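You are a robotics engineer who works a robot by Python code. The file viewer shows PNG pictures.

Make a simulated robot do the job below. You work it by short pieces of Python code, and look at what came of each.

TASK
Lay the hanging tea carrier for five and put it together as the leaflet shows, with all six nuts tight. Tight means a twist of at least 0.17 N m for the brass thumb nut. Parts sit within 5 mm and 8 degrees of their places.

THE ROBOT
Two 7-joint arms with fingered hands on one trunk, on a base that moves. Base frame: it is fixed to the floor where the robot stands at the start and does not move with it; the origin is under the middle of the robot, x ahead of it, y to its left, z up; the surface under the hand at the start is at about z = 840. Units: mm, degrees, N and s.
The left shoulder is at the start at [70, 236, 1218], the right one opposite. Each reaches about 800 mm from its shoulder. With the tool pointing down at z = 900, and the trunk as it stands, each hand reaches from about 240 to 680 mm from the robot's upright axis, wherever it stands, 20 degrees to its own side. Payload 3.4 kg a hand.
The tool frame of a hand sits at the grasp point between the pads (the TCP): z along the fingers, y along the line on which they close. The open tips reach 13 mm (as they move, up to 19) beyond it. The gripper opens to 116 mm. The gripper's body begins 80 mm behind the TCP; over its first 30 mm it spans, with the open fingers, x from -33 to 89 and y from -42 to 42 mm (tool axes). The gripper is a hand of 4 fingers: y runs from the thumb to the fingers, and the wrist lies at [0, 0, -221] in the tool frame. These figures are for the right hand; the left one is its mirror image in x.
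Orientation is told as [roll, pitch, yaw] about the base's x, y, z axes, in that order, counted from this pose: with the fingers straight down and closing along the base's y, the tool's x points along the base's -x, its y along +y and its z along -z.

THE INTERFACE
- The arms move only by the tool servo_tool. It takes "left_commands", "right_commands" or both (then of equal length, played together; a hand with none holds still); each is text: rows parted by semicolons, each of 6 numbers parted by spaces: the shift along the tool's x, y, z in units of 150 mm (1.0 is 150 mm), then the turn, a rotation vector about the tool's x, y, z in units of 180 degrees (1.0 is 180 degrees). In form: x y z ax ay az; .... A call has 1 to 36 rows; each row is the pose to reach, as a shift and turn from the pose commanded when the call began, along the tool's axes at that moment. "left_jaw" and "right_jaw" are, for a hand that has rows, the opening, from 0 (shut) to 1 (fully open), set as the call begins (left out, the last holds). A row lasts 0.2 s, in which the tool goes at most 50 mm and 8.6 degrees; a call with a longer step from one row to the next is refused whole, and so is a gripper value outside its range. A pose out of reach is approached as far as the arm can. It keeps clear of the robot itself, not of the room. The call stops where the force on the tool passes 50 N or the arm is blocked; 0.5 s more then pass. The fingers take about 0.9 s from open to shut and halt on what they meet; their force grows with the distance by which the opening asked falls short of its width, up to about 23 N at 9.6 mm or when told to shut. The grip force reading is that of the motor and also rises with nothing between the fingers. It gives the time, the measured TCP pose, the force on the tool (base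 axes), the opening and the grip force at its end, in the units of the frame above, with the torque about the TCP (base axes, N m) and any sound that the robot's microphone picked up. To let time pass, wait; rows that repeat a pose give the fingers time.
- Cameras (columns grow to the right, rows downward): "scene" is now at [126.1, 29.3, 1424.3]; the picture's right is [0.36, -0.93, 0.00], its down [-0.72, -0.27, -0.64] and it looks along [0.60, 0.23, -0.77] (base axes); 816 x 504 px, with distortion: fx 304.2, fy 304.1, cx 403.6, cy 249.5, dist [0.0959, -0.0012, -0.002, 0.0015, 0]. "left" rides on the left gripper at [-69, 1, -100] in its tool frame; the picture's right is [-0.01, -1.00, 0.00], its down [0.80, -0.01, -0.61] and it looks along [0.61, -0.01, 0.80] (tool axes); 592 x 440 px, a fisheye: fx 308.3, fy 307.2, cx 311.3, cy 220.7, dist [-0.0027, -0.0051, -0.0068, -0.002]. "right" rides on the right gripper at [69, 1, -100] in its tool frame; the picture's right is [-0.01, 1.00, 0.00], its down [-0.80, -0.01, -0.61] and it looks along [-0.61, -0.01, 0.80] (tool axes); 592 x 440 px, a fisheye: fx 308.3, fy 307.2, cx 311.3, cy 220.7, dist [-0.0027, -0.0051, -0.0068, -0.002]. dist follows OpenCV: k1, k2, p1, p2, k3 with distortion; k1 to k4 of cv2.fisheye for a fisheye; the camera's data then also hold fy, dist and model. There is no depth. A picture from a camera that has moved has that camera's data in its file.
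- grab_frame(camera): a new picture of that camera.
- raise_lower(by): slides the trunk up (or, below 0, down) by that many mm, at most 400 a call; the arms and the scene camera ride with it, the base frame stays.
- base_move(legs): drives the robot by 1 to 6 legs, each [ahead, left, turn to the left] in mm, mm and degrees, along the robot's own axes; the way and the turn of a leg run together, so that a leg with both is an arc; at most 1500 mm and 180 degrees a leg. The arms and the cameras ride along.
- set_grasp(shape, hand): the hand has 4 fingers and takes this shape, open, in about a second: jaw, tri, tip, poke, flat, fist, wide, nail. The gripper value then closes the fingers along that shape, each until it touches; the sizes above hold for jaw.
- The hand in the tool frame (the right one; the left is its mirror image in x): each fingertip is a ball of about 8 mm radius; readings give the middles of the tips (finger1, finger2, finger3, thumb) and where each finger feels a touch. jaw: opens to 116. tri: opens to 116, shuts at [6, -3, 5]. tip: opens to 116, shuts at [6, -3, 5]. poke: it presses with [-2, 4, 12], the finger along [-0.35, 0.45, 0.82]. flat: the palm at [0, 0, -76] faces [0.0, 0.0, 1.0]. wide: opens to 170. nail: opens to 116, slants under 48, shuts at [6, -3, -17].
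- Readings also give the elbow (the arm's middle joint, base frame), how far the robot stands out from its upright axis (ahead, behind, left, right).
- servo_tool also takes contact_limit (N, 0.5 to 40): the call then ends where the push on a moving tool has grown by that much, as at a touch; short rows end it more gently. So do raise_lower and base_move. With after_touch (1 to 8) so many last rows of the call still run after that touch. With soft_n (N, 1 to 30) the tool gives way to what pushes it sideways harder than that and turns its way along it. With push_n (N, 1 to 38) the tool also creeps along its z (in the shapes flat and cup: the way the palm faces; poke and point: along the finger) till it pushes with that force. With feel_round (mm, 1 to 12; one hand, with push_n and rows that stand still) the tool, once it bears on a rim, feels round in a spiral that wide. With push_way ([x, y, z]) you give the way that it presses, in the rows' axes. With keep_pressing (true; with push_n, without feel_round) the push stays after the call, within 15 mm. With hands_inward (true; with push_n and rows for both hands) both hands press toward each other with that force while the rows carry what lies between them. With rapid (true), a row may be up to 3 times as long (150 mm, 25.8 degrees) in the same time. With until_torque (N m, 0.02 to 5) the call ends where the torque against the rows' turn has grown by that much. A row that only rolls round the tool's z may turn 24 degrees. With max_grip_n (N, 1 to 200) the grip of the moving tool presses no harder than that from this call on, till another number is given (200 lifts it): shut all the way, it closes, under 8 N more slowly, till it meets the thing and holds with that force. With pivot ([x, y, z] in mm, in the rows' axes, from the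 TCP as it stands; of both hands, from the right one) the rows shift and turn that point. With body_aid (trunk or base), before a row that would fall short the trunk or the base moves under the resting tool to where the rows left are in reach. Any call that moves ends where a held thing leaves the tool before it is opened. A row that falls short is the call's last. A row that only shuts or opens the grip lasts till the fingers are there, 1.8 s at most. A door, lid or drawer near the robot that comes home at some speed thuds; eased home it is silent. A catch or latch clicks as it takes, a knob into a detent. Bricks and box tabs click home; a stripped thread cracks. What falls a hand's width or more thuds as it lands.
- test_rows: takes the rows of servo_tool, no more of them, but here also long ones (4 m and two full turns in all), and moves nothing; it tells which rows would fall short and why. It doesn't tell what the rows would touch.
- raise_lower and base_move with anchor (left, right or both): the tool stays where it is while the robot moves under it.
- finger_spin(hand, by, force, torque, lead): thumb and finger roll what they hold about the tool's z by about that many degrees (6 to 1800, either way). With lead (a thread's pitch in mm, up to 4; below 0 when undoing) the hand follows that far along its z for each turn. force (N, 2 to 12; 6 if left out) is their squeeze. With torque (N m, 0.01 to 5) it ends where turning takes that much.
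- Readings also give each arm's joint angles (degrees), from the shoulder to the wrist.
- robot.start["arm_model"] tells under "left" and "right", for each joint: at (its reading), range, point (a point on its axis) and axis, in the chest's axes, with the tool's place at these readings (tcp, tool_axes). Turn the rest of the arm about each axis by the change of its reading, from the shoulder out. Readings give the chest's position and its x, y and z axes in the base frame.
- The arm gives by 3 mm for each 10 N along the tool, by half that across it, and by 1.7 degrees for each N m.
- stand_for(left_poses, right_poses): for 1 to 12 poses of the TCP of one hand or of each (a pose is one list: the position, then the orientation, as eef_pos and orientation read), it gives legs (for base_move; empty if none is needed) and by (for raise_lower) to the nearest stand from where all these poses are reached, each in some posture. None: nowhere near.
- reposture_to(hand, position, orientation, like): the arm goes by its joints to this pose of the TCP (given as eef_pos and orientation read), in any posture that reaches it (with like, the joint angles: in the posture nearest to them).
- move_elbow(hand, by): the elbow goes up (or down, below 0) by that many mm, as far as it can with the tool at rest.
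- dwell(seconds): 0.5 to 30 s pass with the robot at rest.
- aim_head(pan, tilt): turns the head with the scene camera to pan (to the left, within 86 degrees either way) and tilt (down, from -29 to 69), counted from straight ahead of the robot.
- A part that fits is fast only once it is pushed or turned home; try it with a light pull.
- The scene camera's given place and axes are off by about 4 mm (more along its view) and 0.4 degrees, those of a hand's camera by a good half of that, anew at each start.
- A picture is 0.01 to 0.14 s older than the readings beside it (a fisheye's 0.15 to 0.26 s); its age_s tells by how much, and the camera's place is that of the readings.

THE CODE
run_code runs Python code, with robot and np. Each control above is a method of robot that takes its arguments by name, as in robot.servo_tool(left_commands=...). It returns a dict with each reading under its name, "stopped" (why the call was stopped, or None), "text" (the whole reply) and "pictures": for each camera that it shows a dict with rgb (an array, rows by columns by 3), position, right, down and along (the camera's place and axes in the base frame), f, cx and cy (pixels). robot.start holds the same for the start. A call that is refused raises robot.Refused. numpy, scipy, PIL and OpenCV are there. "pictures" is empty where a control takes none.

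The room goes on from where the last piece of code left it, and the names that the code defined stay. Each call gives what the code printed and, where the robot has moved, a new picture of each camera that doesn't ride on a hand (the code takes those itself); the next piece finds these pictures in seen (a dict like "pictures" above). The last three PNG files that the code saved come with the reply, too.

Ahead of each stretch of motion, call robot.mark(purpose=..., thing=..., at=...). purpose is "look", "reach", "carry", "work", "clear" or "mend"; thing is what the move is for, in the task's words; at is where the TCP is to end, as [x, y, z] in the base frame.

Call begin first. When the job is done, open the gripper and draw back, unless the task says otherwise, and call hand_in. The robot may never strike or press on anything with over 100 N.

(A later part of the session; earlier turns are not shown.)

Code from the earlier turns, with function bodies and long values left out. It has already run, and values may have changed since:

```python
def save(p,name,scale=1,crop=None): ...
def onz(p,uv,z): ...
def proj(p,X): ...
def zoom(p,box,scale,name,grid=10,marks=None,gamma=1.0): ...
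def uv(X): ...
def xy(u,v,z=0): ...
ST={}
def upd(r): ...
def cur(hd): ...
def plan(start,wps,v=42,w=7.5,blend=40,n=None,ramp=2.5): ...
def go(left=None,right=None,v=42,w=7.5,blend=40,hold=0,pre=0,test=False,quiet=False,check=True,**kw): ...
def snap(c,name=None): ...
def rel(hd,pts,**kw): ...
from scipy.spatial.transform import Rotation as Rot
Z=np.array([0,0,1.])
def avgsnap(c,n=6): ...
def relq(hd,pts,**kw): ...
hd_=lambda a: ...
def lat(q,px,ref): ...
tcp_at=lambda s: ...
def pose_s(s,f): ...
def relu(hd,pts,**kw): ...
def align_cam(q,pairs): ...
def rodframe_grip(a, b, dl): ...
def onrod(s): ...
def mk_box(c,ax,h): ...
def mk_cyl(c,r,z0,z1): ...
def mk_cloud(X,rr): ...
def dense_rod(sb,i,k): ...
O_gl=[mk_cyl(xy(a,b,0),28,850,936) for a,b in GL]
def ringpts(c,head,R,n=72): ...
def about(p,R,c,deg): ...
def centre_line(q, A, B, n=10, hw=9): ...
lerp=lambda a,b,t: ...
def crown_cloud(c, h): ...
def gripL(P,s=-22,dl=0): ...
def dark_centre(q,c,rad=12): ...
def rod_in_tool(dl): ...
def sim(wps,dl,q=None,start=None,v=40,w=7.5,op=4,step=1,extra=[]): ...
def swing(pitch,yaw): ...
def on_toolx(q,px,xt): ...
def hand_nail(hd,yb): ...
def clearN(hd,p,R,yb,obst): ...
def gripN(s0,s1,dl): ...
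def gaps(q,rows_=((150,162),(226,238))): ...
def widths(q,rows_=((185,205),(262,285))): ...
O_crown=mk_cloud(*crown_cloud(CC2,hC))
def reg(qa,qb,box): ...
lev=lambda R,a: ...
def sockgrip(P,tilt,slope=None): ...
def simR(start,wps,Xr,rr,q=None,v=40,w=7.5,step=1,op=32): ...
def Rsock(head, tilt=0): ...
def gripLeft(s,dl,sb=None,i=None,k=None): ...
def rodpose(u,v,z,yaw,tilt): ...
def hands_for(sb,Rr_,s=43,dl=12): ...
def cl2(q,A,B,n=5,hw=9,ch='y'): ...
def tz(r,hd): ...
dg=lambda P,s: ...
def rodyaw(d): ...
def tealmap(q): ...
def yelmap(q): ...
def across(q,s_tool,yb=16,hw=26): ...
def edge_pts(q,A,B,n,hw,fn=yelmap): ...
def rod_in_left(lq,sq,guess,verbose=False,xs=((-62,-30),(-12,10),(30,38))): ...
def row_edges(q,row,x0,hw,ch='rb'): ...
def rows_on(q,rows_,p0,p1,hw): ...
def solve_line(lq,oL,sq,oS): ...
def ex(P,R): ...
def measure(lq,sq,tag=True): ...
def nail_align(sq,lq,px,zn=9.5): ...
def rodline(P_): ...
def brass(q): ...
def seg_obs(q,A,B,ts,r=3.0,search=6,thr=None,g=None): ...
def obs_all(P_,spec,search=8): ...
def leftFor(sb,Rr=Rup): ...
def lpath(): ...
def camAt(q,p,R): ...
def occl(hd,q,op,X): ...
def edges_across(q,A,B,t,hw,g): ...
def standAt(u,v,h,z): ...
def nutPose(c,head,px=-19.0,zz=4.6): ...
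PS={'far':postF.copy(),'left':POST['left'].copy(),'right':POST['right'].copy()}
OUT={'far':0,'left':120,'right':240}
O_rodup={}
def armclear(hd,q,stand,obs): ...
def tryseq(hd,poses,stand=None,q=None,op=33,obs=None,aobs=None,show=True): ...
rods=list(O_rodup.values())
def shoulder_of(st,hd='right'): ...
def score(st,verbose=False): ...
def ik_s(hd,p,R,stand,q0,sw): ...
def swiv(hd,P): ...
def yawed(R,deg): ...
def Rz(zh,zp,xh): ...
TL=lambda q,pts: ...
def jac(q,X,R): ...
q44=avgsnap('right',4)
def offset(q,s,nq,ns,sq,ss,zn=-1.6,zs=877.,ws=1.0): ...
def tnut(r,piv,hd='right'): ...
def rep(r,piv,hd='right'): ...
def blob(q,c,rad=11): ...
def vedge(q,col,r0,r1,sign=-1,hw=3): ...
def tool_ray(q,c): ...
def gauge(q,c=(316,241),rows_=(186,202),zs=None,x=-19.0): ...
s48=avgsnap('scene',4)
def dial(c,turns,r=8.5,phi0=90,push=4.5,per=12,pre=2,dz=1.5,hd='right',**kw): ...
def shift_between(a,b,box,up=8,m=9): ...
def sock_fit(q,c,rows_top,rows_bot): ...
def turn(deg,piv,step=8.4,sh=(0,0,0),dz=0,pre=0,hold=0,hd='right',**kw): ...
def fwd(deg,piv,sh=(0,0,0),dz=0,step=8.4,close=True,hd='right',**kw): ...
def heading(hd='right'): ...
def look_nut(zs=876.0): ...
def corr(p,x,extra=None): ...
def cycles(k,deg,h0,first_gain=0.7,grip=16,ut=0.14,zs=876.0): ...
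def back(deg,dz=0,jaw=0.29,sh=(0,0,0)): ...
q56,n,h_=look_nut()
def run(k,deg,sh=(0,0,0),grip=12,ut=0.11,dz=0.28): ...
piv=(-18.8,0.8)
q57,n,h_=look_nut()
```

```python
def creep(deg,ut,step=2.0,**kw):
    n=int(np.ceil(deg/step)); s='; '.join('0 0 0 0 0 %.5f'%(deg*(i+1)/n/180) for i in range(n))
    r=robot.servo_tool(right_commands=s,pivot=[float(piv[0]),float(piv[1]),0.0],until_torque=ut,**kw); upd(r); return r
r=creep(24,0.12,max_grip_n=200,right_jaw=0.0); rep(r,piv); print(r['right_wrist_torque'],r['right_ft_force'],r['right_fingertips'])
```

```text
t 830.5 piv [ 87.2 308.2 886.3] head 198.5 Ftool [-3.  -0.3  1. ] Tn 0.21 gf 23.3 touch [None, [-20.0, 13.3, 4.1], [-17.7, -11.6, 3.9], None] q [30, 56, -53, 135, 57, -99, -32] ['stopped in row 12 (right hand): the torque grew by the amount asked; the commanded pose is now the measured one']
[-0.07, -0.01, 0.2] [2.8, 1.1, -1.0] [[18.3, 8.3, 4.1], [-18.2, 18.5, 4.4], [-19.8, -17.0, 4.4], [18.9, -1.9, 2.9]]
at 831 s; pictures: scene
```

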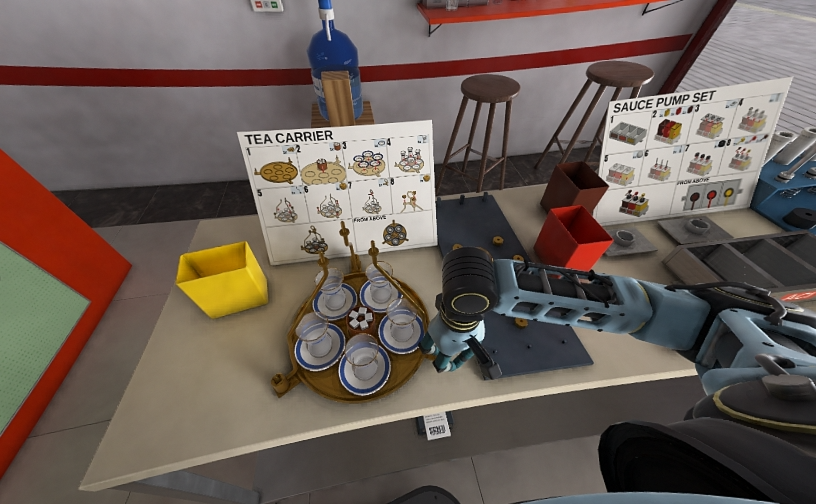

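```python
q58,n,h_=look_nut(); zoom(q58,(250,140,380,290),7,'b.png',gamma=0.7); s58=avgsnap('scene',4); zoom(s58,(260,210,470,410),5,'a.png',gamma=0.8,grid=20)
print([k for k in q58['raw'].keys()]); g_=robot.grab_frame(camera='right'); print(g_.keys(), g_['text'][:600])
```

```text
look [316.9 241.1] 198.2 nut [-18.6   2.1  -2.4] height 17.37 rows 42.9 [ 86.7 309.4 893.3]
['position', 'right', 'down', 'along', 'f', 'cx', 'cy', 'fy', 'dist', 'model', 'age_s', 'rgb']
dict_keys(['stopped', 'text', 'taken', 'pictures']) taken
at 831 s; pictures: b.png, a.png
```

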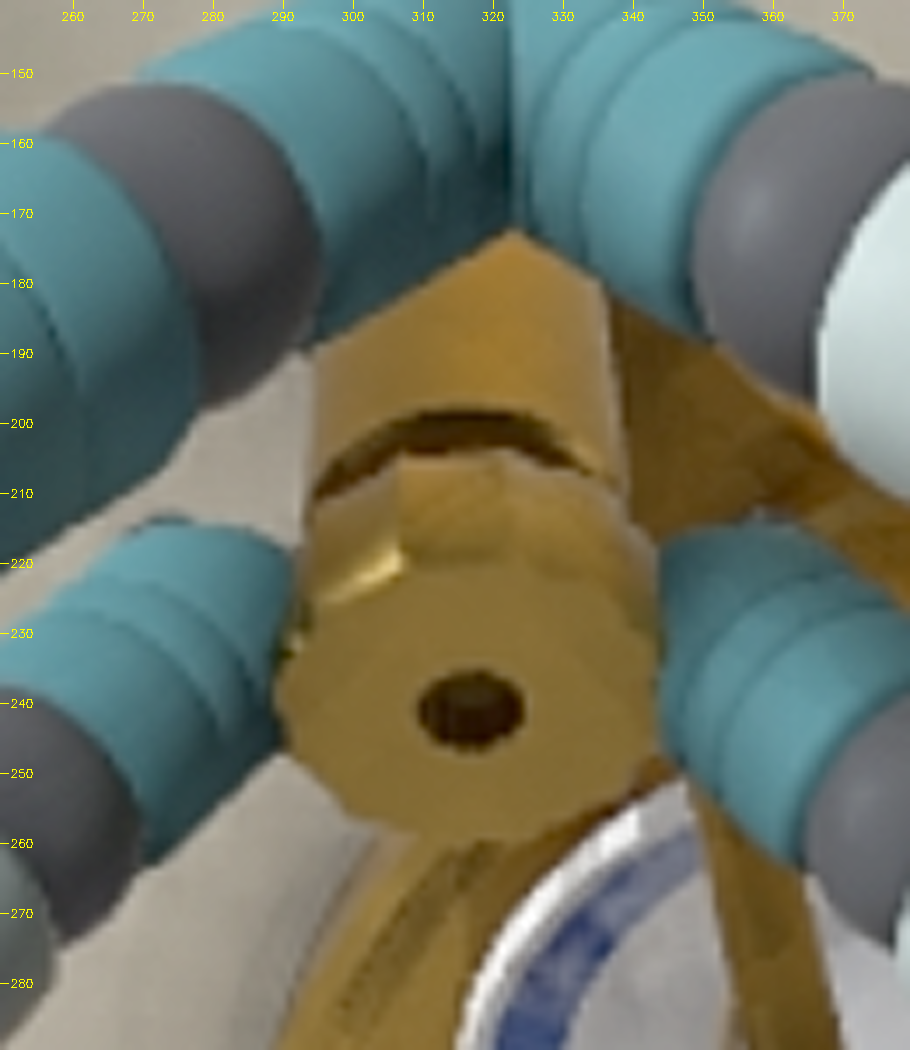

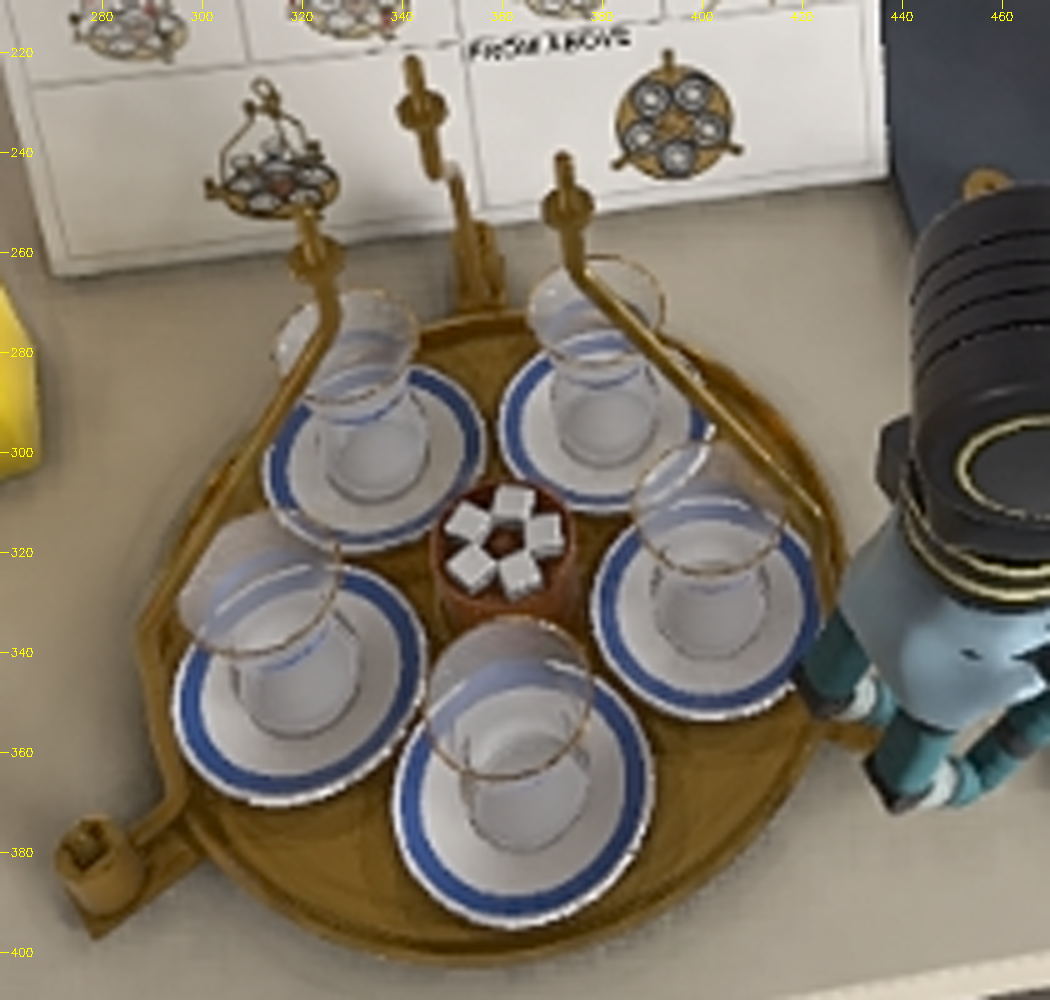

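```python
r=creep(9,0.13,step=2.3); rep(r,piv); Ts=[tnut(r,piv)]
for _ in range(2): r=upd(robot.dwell(seconds=0.5)); Ts.append(tnut(r,piv))
print(np.round(Ts,2),r['time'],[l for l in r['text'].split('\n') if 'torque' in l or 'mean' in l or 'sound' in l or 'hear' in l])
```

```text
t 831.9 piv [ 87.1 307.1 886.9] head 189.5 Ftool [-0.1 -1.5  2.1] Tn 0.29 gf 23.3 touch [None, [-20.0, 12.2, 3.4], [-18.5, -11.3, 4.0], None] q [29, 55, -52, 135, 56, -100, -23] []
[0.3 0.3 0.3] 832.9 ['left_mean force: [-0.02, 0.14, 0.15]', 'left_wrist_torque: [0.04, 0.0, 0.0]', 'right_mean force: [1.22, -1.32, -2.06]', 'right_wrist_torque: [-0.02, 0.02, 0.26]']
at 833 s; pictures: scene
```

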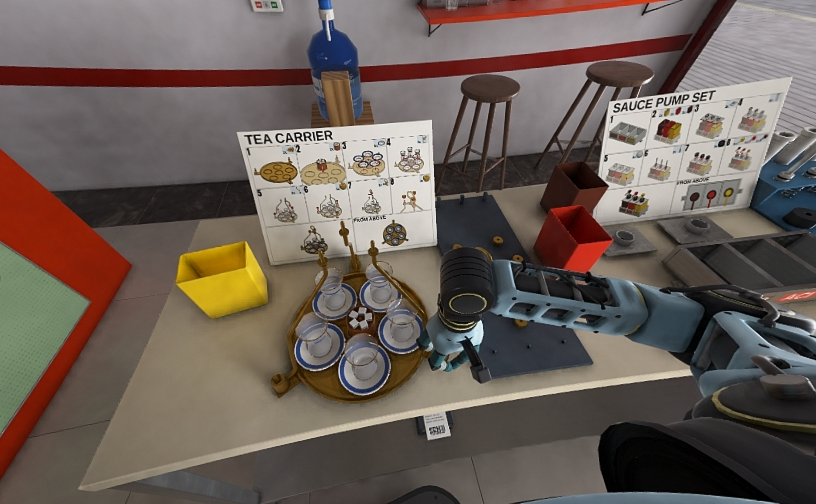

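```python
def retray(Kc,ang):
    global PS,O_rodup,rods,O_gl
    for k in PS: PS[k]=Kc+PSrel[k]@Rot.from_euler('z',ang,degrees=True).as_matrix().T
    for k in PS:
        X_,r_=dense_rod(PS[k],-hd_(OUT[k]+ang),Z); m=r_<11; O_rodup[k]=mk_cloud(X_[m],r_[m])
    rods=list(O_rodup.values())
s59=avgsnap('scene',5)
for k,b in {'left post':(268,372,292,398),'far post':(346,252,364,278),'sugar':(346,306,374,332),'near saucer':(338,365,390,398)}.items():
    d,mx=shift_between(s48,s59,b); c=np.array([(b[0]+b[2])/2,(b[1]+b[3])/2]); print(k,d,mx,np.round(uv(onz(s59,c+d,870))-uv(onz(s48,c,870)),1))
zoom(s59,(262,362,298,402),22,'a.png',gamma=0.7,grid=5)
pR,RR=cur('right')
hC=nutPose(xy(188.7,180.4,880),192)
wps=[(pR+30*Z,RR),(nutPose(xy(150,215,925),192)[0],hC[1]),(hC[0]+22*Z,hC[1]),hC]
pl=plan((pR,RR),wps,v=40); print(len(pl))
q=tryseq('right',pl,None,None,34,obs=[O_rodup['right'],O_gl[1],O_crown],aobs=[O_rodup['right']])
g=nutPose(xy(188.7,180.4,860),192)
wpL=[(g[0]+45*Z,g[1]),nutPose(xy(85,270,950),190),nutPose(xy(55,400,972),185),nutPose(xy(50,540,960),178),nutPose(xy(80,606,921),175)]
pl=plan(g,wpL,v=42); print(len(pl))
q=tryseq('right',pl+[nutPose(xy(80,606,890),h_) for h_ in(175,120,65)],None,q,25,obs=[O_rodup['right'],O_rodup['left'],O_gl[0],O_gl[1],O_gl[4]],aobs=[O_rodup['right'],O_rodup['left']])
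```

```text
left post [1.2 0.9] 0.97 [-1.8 -2.6  0. ]
far post [-0.1  0.1] 0.96 [-0.3  0.   0. ]
sugar [0.6 0. ] 0.97 [-0.2 -1.5  0. ]
near saucer [ 1.1 -0.1] 0.98 [-0.1 -2.2  0. ]
8
[ 69. 303. 899.] [  30   54  -51  135   58 -101  -23] 0.0 hand [8, 28, 146] arm [94] elb [ -25.   18. 1077.]
[ 73. 296. 918.] [  32   55  -49  136   62 -103  -23] 0.0 hand [5, 32, 146] arm [101] elb [ -22.   13. 1086.]
[ 94. 267. 925.] [  31   62  -45  134   66 -100  -30] 0.0 hand [18, 42, 122] arm [121] elb [ -32.   -8. 1108.]
[115. 236. 927.] [ 30  68 -42 131  69 -96 -37] 0.0 hand [51, 62, 94] arm [146] elb [ -43.  -24. 1129.]
[137. 207. 924.] [ 30  71 -40 126  72 -92 -45] 0.0 hand [84, 87, 66] arm [171] elb [ -50.  -33. 1143.]
[162. 184. 910.] [ 29  72 -40 119  71 -90 -51] 0.0 hand [109, 109, 40] arm [184] elb [ -51.  -34. 1143.]
[170. 176. 892.] [ 28  71 -42 116  70 -87 -54] 0.0 hand [114, 117, 35] arm [182] elb [ -51.  -32. 1138.]
[170. 176. 885.] [ 28  70 -42 115  69 -86 -54] 0.0 hand [110, 117, 35] arm [178] elb [ -51.  -31. 1135.]
16
[170. 176. 873.] [ 27  70 -43 114  67 -85 -54] 0.0 hand [106, 265, 211, 120, 280] arm [171, 267] elb [ -51.  -30. 1131.]
[169. 178. 896.] [ 28  71 -41 117  70 -88 -53] 0.0 hand [116, 265, 210, 118, 279] arm [183, 267] elb [ -51.  -32. 1139.]
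[146. 197. 920.] [ 29  72 -40 124  72 -91 -47] 0.0 hand [96, 247, 187, 97, 258] arm [177, 249] elb [ -52.  -35. 1145.]
[117. 222. 932.] [ 30  71 -40 131  72 -94 -39] 0.0 hand [67, 226, 159, 78, 235] arm [160, 228] elb [ -49.  -33. 1142.]
[ 89. 247. 945.] [ 31  68 -41 137  71 -98 -31] 0.0 hand [42, 204, 134, 70, 216] arm [146, 212] elb [ -43.  -26. 1132.]
[ 67. 278. 955.] [  34   61  -44  141   70 -104  -22] 0.0 hand [27, 179, 110, 63, 194] arm [130, 191] elb [ -25.   -5. 1111.]
[ 55. 315. 963.] [  38   51  -48  140   68 -111  -14] 0.0 hand [24, 149, 84, 51, 167] arm [111, 165] elb [   0.   32. 1086.]
[ 46. 353. 969.] [  43   41  -53  138   67 -115   -6] 0.0 hand [29, 121, 57, 51, 142] arm [97, 141] elb [  24.   73. 1072.]
[ 39. 392. 974.] [  50   33  -61  134   68 -115    2] 0.0 hand [36, 97, 34, 56, 120] arm [91, 121] elb [  48.  111. 1077.]
[ 35. 431. 974.] [  53   25  -65  128   66 -115    7] 0.0 hand [49, 77, 24, 65, 95] arm [83, 103] elb [  61.  152. 1077.]
[ 33. 471. 970.] [  55   17  -68  121   64 -115   10] 0.0 hand [68, 57, 21, 83, 72] arm [71, 89] elb [  66.  191. 1076.]
[ 32. 510. 967.] [  56    9  -70  113   62 -114   12] 0.0 hand [94, 45, 22, 107, 60] arm [62, 77] elb [  66.  228. 1079.]
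[ 37. 549. 957.] [  57    3  -72  103   60 -111   12] 0.0 hand [115, 34, 38, 125, 54] arm [54, 63] elb [  63.  260. 1083.]
[ 50. 582. 940.] [  58   -3  -73   93   57 -107   10] 0.0 hand [136, 26, 53, 140, 40] arm [46, 49] elb [  57.  287. 1087.]
[ 58. 601. 929.] [  59   -6  -74   85   56 -104    8] 0.0 hand [149, 14, 62, 151, 35] arm [43, 43] elb [  53.  302. 1091.]
[ 61. 608. 926.] [  59   -8  -74   83   56 -103    8] 0.0 hand [154, 11, 66, 155, 34] arm [43, 42] elb [  51.  308. 1092.]
[ 61. 608. 895.] [  57   -7  -77   81   54 -100    7] 0.0 hand [148, 9, 60, 153, 27] arm [44, 39] elb [  46.  305. 1081.]
[ 71. 622. 895.] [  51  -13  -69   75   44 -103   55] 0.0 hand [158, 9, 89, 181, 47] arm [56, 43] elb [  23.  326. 1066.]
[ 88. 623. 895.] [  45  -17  -60   71   32 -106  101] 0.0 hand [153, 3, 91, 168, 9] arm [64, 40] elb [   2.  338. 1053.]
at 833 s; pictures: a.png
```

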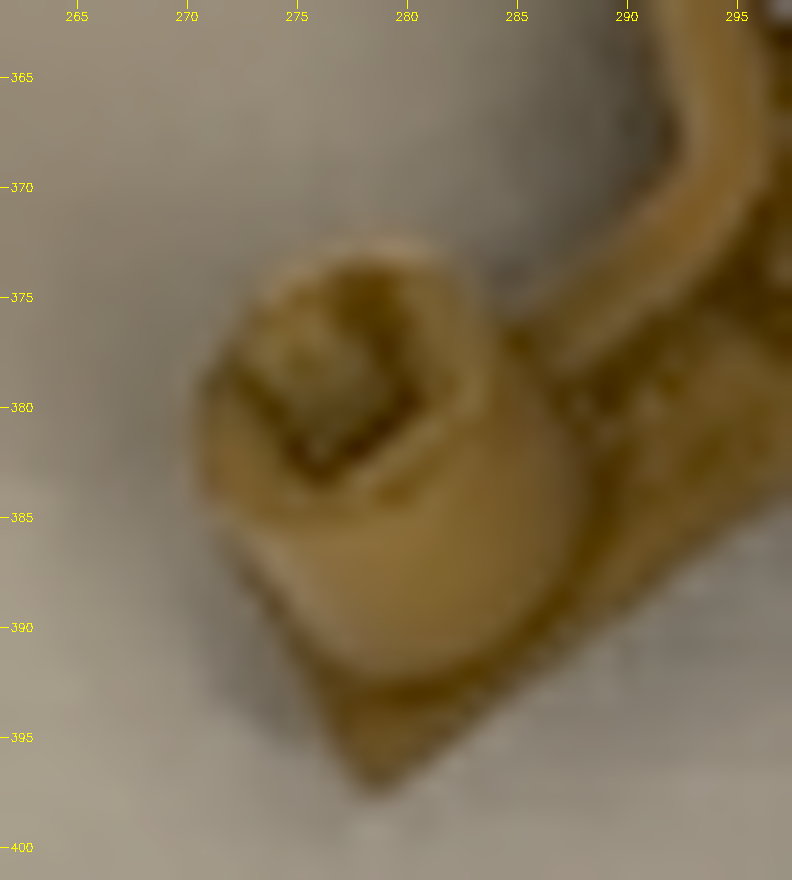

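```python
print(np.round(uv(onz(s59,(277.4,379.0),877)),1))
wps=[(pR+26*Z+5*hd_(250),RR),(nutPose(xy(125,235,925),192)[0],hC[1]),(hC[0]+22*Z,hC[1]),hC]
robot.mark(purpose='reach',thing='thumb nut for the left post',at=[float(v) for v in g[0]])
r=go(right=wps,v=40,pre=1,blend=25,right_jaw=0.29)
```

```text
[ 82.8 606.5 877. ]
right pos [471.7, 246.5, 883.1] rpy [-0.1, 0.0, 19.9] F [0.9, 0.8, -0.4] T [-0.01, -0.01, 0.0] w 33.4 gf 0.0 q [27, 71, -42, 116, 69, -86, -53]
  t 836.0 chest z 1223.4 []
at 836 s; pictures: scene
```

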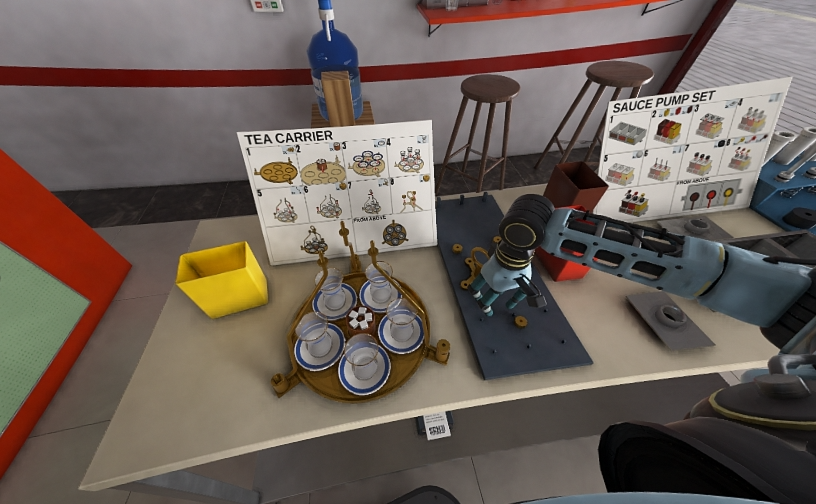

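```python
def look_pick(ztop=865.5,c=(313,217)):
    q=avgsnap('right',4); h_=blob(q,blob(q,c,16)); p,R=q['tcp']; n=R.T@(onz(q,h_,ztop)-p)
    zoom(q,(230,130,400,290),6,'b.png',gamma=0.7,marks=[h_]); print(np.round(h_,1),'nut',np.round(n,2),np.round(uv(p+R@n),1)); return q,n
q60,n=look_pick(); save(q60,'a.png',1.5)
```

```text
[316.3 211.7] nut [-17.6   2.2  17.6] [186.2 182.4 865.5]
at 836 s; pictures: b.png, a.png
```

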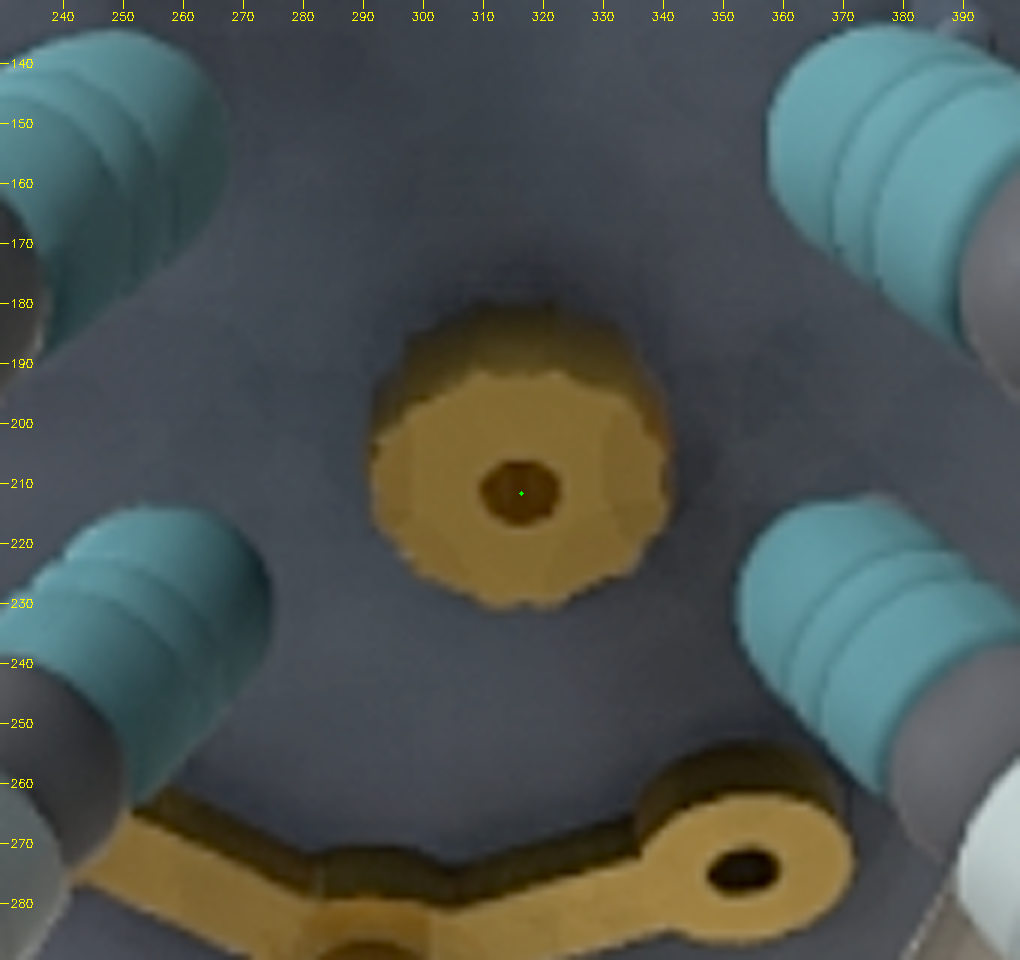

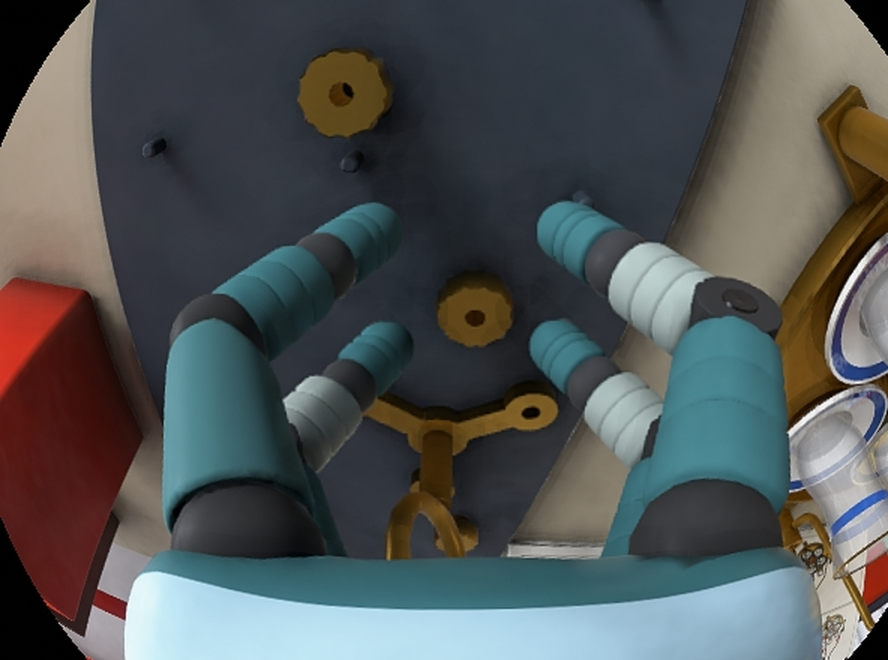

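```python
print(np.round(cur('right')[1].T@(onz(q60,(388,133),855)-cur('right')[0]),1))
r=rel('right',[(0.7,0.5,5),(1.0,0.8,10),(1.0,0.8,15),(1.0,0.8,19)],contact_limit=3,right_jaw=0.262); print(r.get('right_touch'))
```

```text
[18.8 34.8 28. ]
right pos [468.8, 246.3, 865.2] rpy [-0.1, 0.0, 19.9] F [-1.1, -0.2, -0.9] T [0.0, 0.0, 0.0] w 31.1 gf 0.2 q [25, 70, -43, 115, 67, -84, -53]
  t 837.2 chest z 1223.4 []
None
at 837 s; pictures: scene
```

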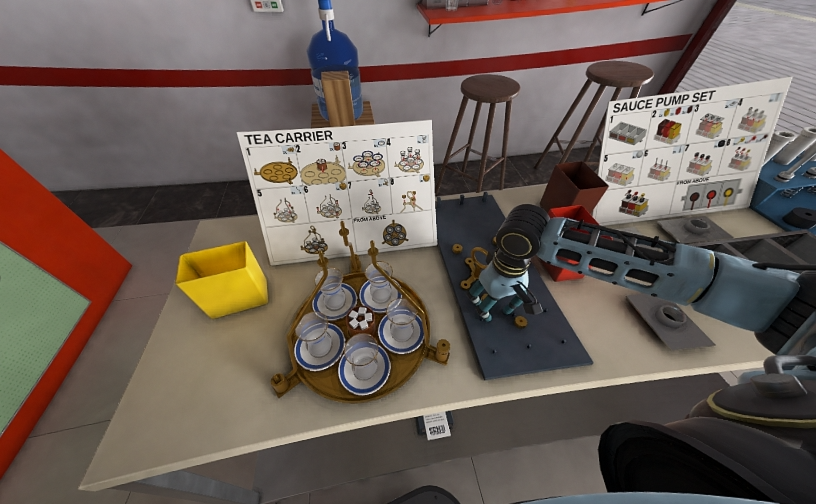

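```python
q61,n=look_pick(c=(314,240))
```

```text
[314.8 238.3] nut [-18.9   1.2  -0.3] [184.8 181.9 865.5]
at 837 s; pictures: b.png
```

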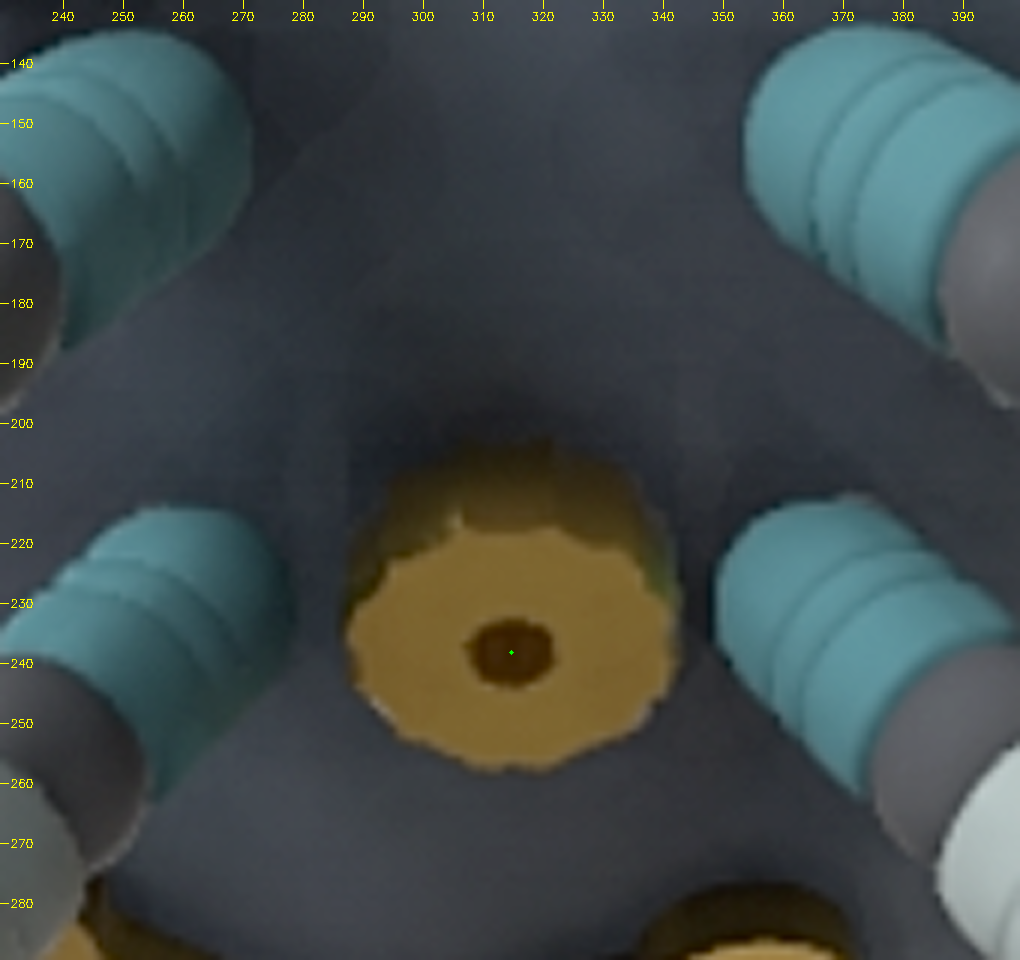

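```python
r=relq('right',[(0.9,0,0.4)]*8,right_jaw=0.0,max_grip_n=8); rep(r,(-19,1)); T=r.get('right_touch')
pR,RR=cur('right')
wpL=[(pR+45*Z,RR),nutPose(xy(80,265,950),190),nutPose(xy(52,400,972),185),nutPose(xy(50,540,960),178),nutPose(xy(82,606.3,921),174)]
if T and T[1] is not None and T[2] is not None and r['right_finger_force']>5:
    robot.mark(purpose='carry',thing='thumb nut to the left post',at=[float(v) for v in nutPose(xy(82,606,890),174)[0]])
    r=go(right=wpL,v=42); print(r['right_fingertips'],r.get('right_touch'))
```

```text
t 840.2 piv [184.6 181.2 860. ] head 191.7 Ftool [-0.1  0.6  0.5] Tn -0.03 gf 8.0 touch [None, [-18.8, 10.2, 4.2], [-17.9, -12.1, 4.5], None] q [25, 70, -43, 115, 67, -83, -53] []
right pos [307.0, 659.6, 928.5] rpy [-0.1, -0.2, 2.1] F [0.2, 0.4, -0.5] T [0.01, 0.02, 0.0] w 6.5 gf 8.2 q [71, -5, -84, 84, 70, -95, 14]
  t 844.1 chest z 1222.5 ['right_touch: [-, [-19.4, 12.4, 4.2], [-17.6, -12.5, 4.8], -]']
[[18.1, 6.3, 4.3], [-19.5, 16.8, 4.0], [-18.4, -18.0, 3.8], [19.2, -6.3, 3.9]] [None, [-19.4, 12.4, 4.2], [-17.6, -12.5, 4.8], None]
at 844 s; pictures: scene
```

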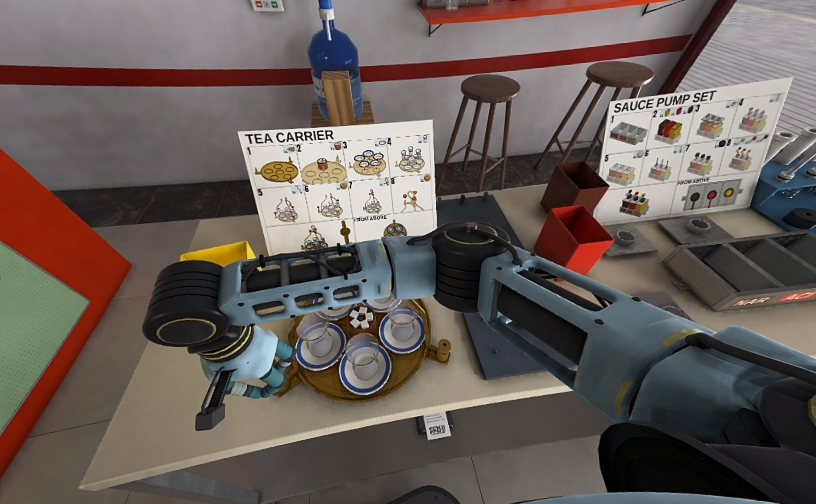

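```python
q62=avgsnap('right',4); s62=avgsnap('scene',4); SL=xy(82.5,606.4,877)
zoom(q62,(250,140,380,290),7,'b.png',marks=proj(q62,np.vstack([TL(q62,[[-19,1,-1.6]]),SL+15*Z,SL])),gamma=0.7); zoom(s62,(240,345,310,410),14,'a.png',gamma=0.7,marks=proj(s62,[SL])); print(blob(q62,(316,240)))
```

```text
[314.7 244.9]
at 846 s; pictures: b.png, a.png
```

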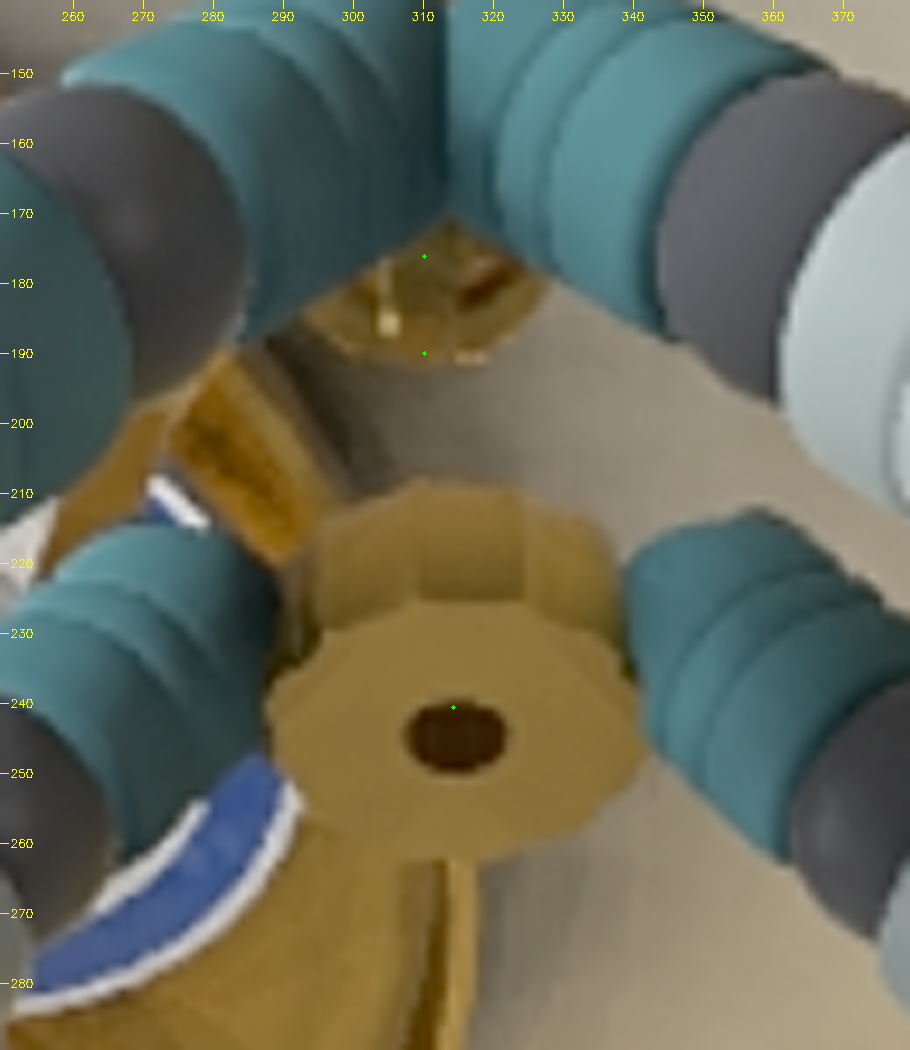

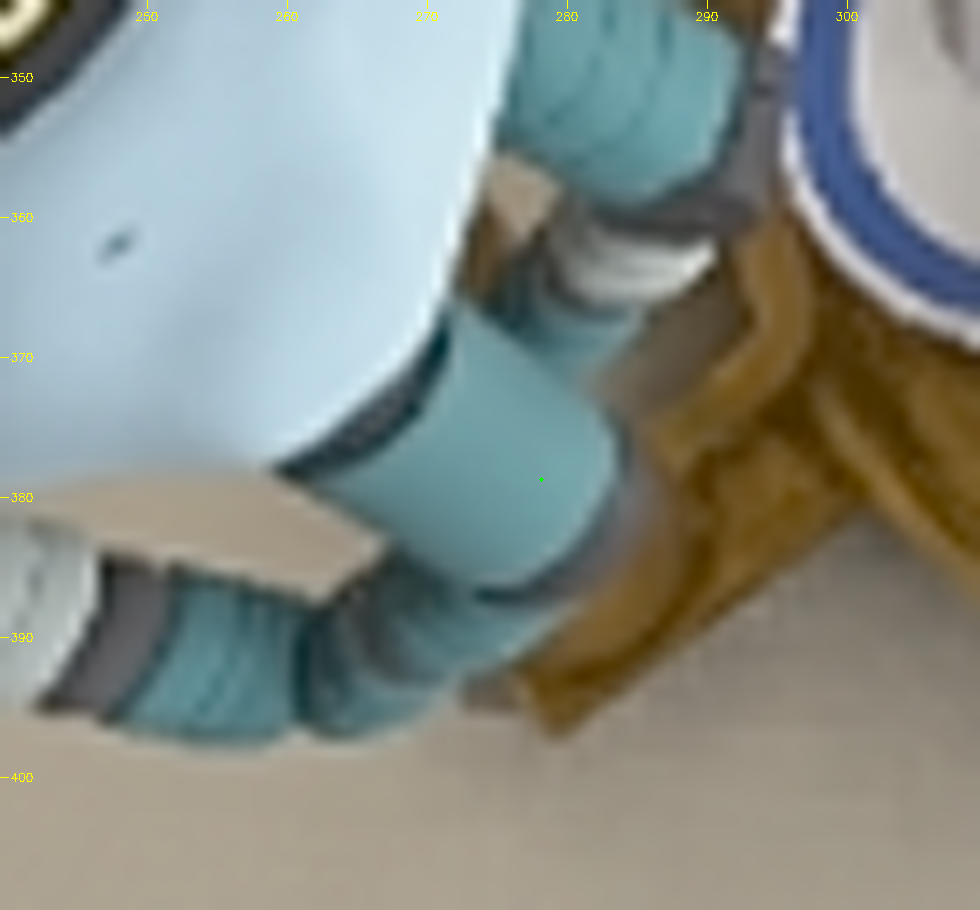

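```python
l62=avgsnap('left',2); save(l62,'a.png',1.5); print(proj(l62,SL))
pR,RR=cur('right')
for z_ in(876,877,878): print(z_,np.round(RR.T@(onz(q62,(309.8,176.2),z_)-pR),2))
zoom(q62,(285,165,340,200),20,'b.png',gamma=0.6,grid=5); zoom(q44,(290,168,345,203),20,'c.png',gamma=0.6,grid=5)
print(np.round(uv(pR),1),np.round(uv(nutPose(xy(82,606.3,921),174)[0]),1))
```

```text
[[617.6 214.6]]
876 [-17.7  -1.   52.6]
877 [-17.2  -1.   51.6]
878 [-16.6  -0.9  50.6]
[ 65.4 609.1 928.5] [ 63.1 608.3 925.6]
at 848 s; pictures: a.png, b.png, c.png
```

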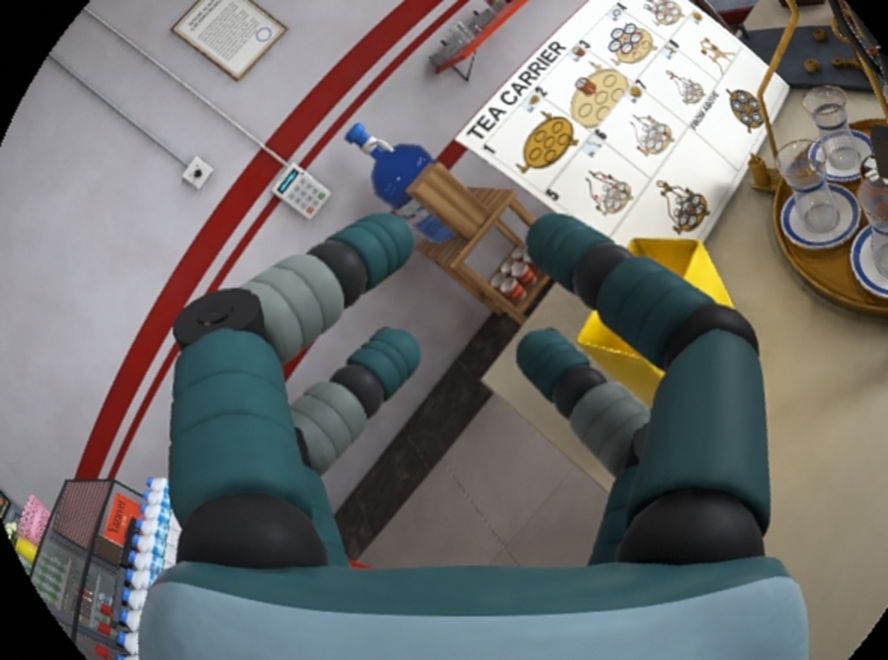

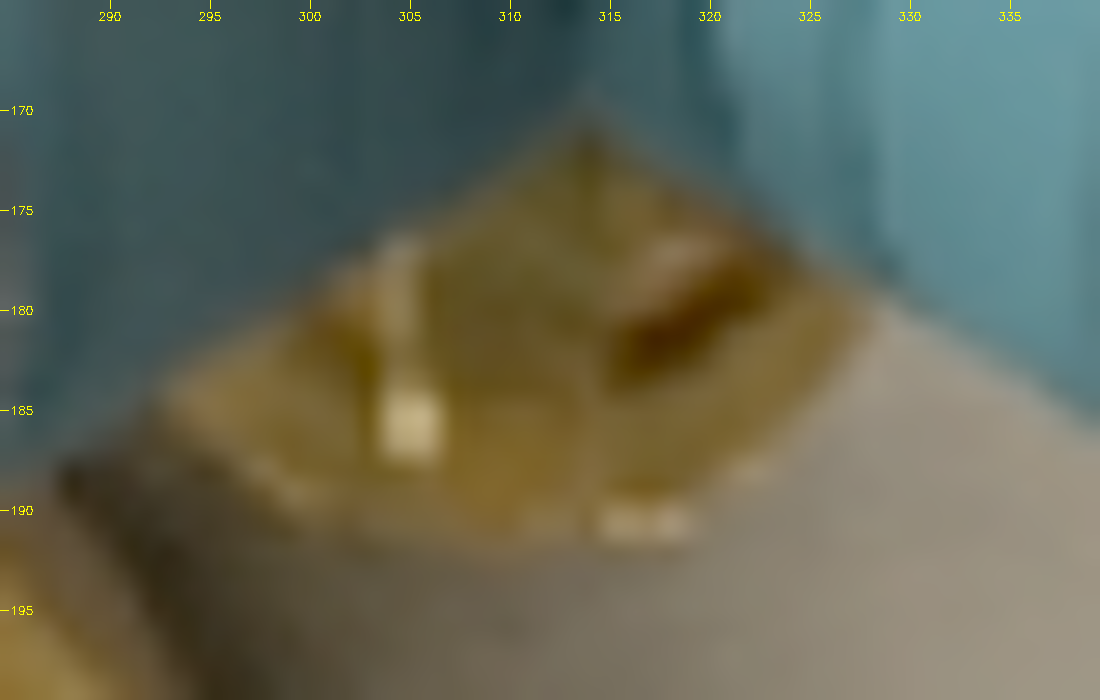

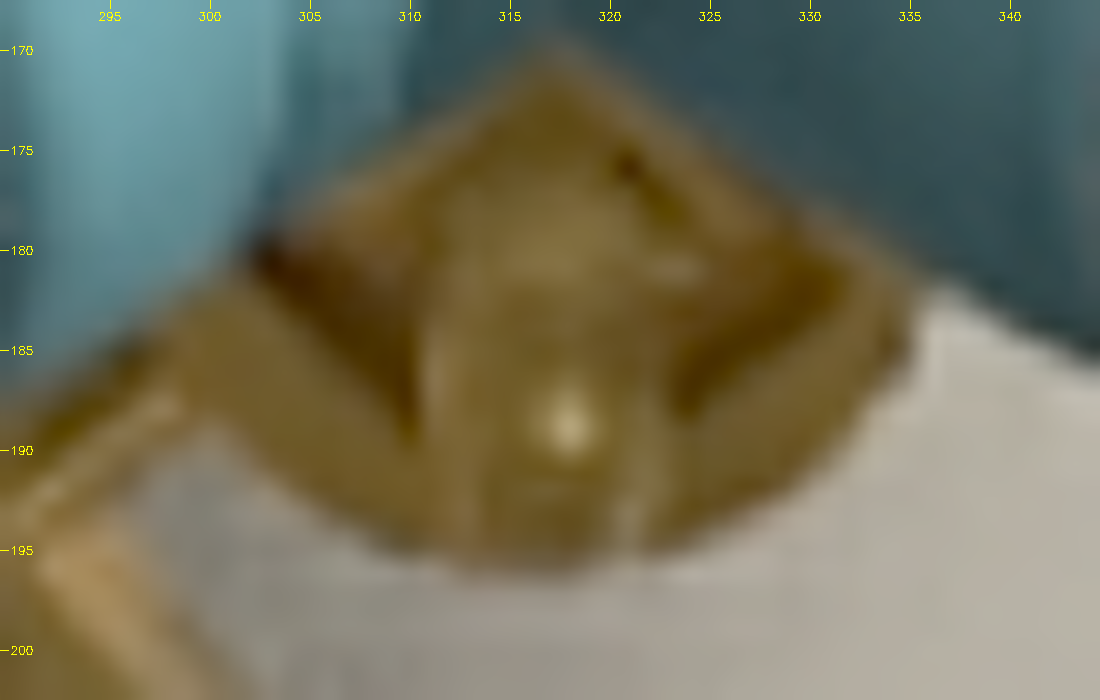

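```python
q63=snap('right'); h_=blob(q63,(315,246)); print(h_)
ex=float(np.clip((h_[1]-244.9)/1.75,-1,3))
if h_[1]<252:
    sx,sy=1.7+ex,-2.7
    r=rel('right',[(0.7*sx,0.7*sy,5),(sx,sy,10),(sx,sy,15),(sx,sy,19.5)]+[(sx,sy,z) for z in(22.5,25,27.5,30,32.5,35,37)],contact_limit=3.5); print(r['right_fingertips'],r.get('right_touch'))
zoom(q63,(250,140,380,290),7,'a.png',gamma=0.7)
q64=snap('right'); zoom(q64,(250,140,380,290),7,'b.png',gamma=0.7)
```

```text
[314.7 244.9]
right pos [302.1, 657.5, 895.7] rpy [0.1, -0.3, 2.0] F [-2.6, 0.5, 0.8] T [0.01, -0.01, -0.03] w 6.5 gf 8.1 q [68, -5, -87, 83, 67, -92, 13]
  t 853.4 chest z 1221.0 ['right_touch: [-, [-18.7, 11.7, 3.8], [-18.0, -11.7, 3.1], -]', "stopped in row 11 (right hand): the force on the tool changed by as much as was asked; the commanded pose now lies on the row's line, as far along as the tool got"]
[[18.1, 6.3, 4.3], [-19.5, 16.8, 4.0], [-18.4, -18.0, 3.8], [19.2, -6.3, 3.9]] [None, [-18.7, 11.7, 3.8], [-18.0, -11.7, 3.1], None]
at 854 s; pictures: scene, a.png, b.png
```

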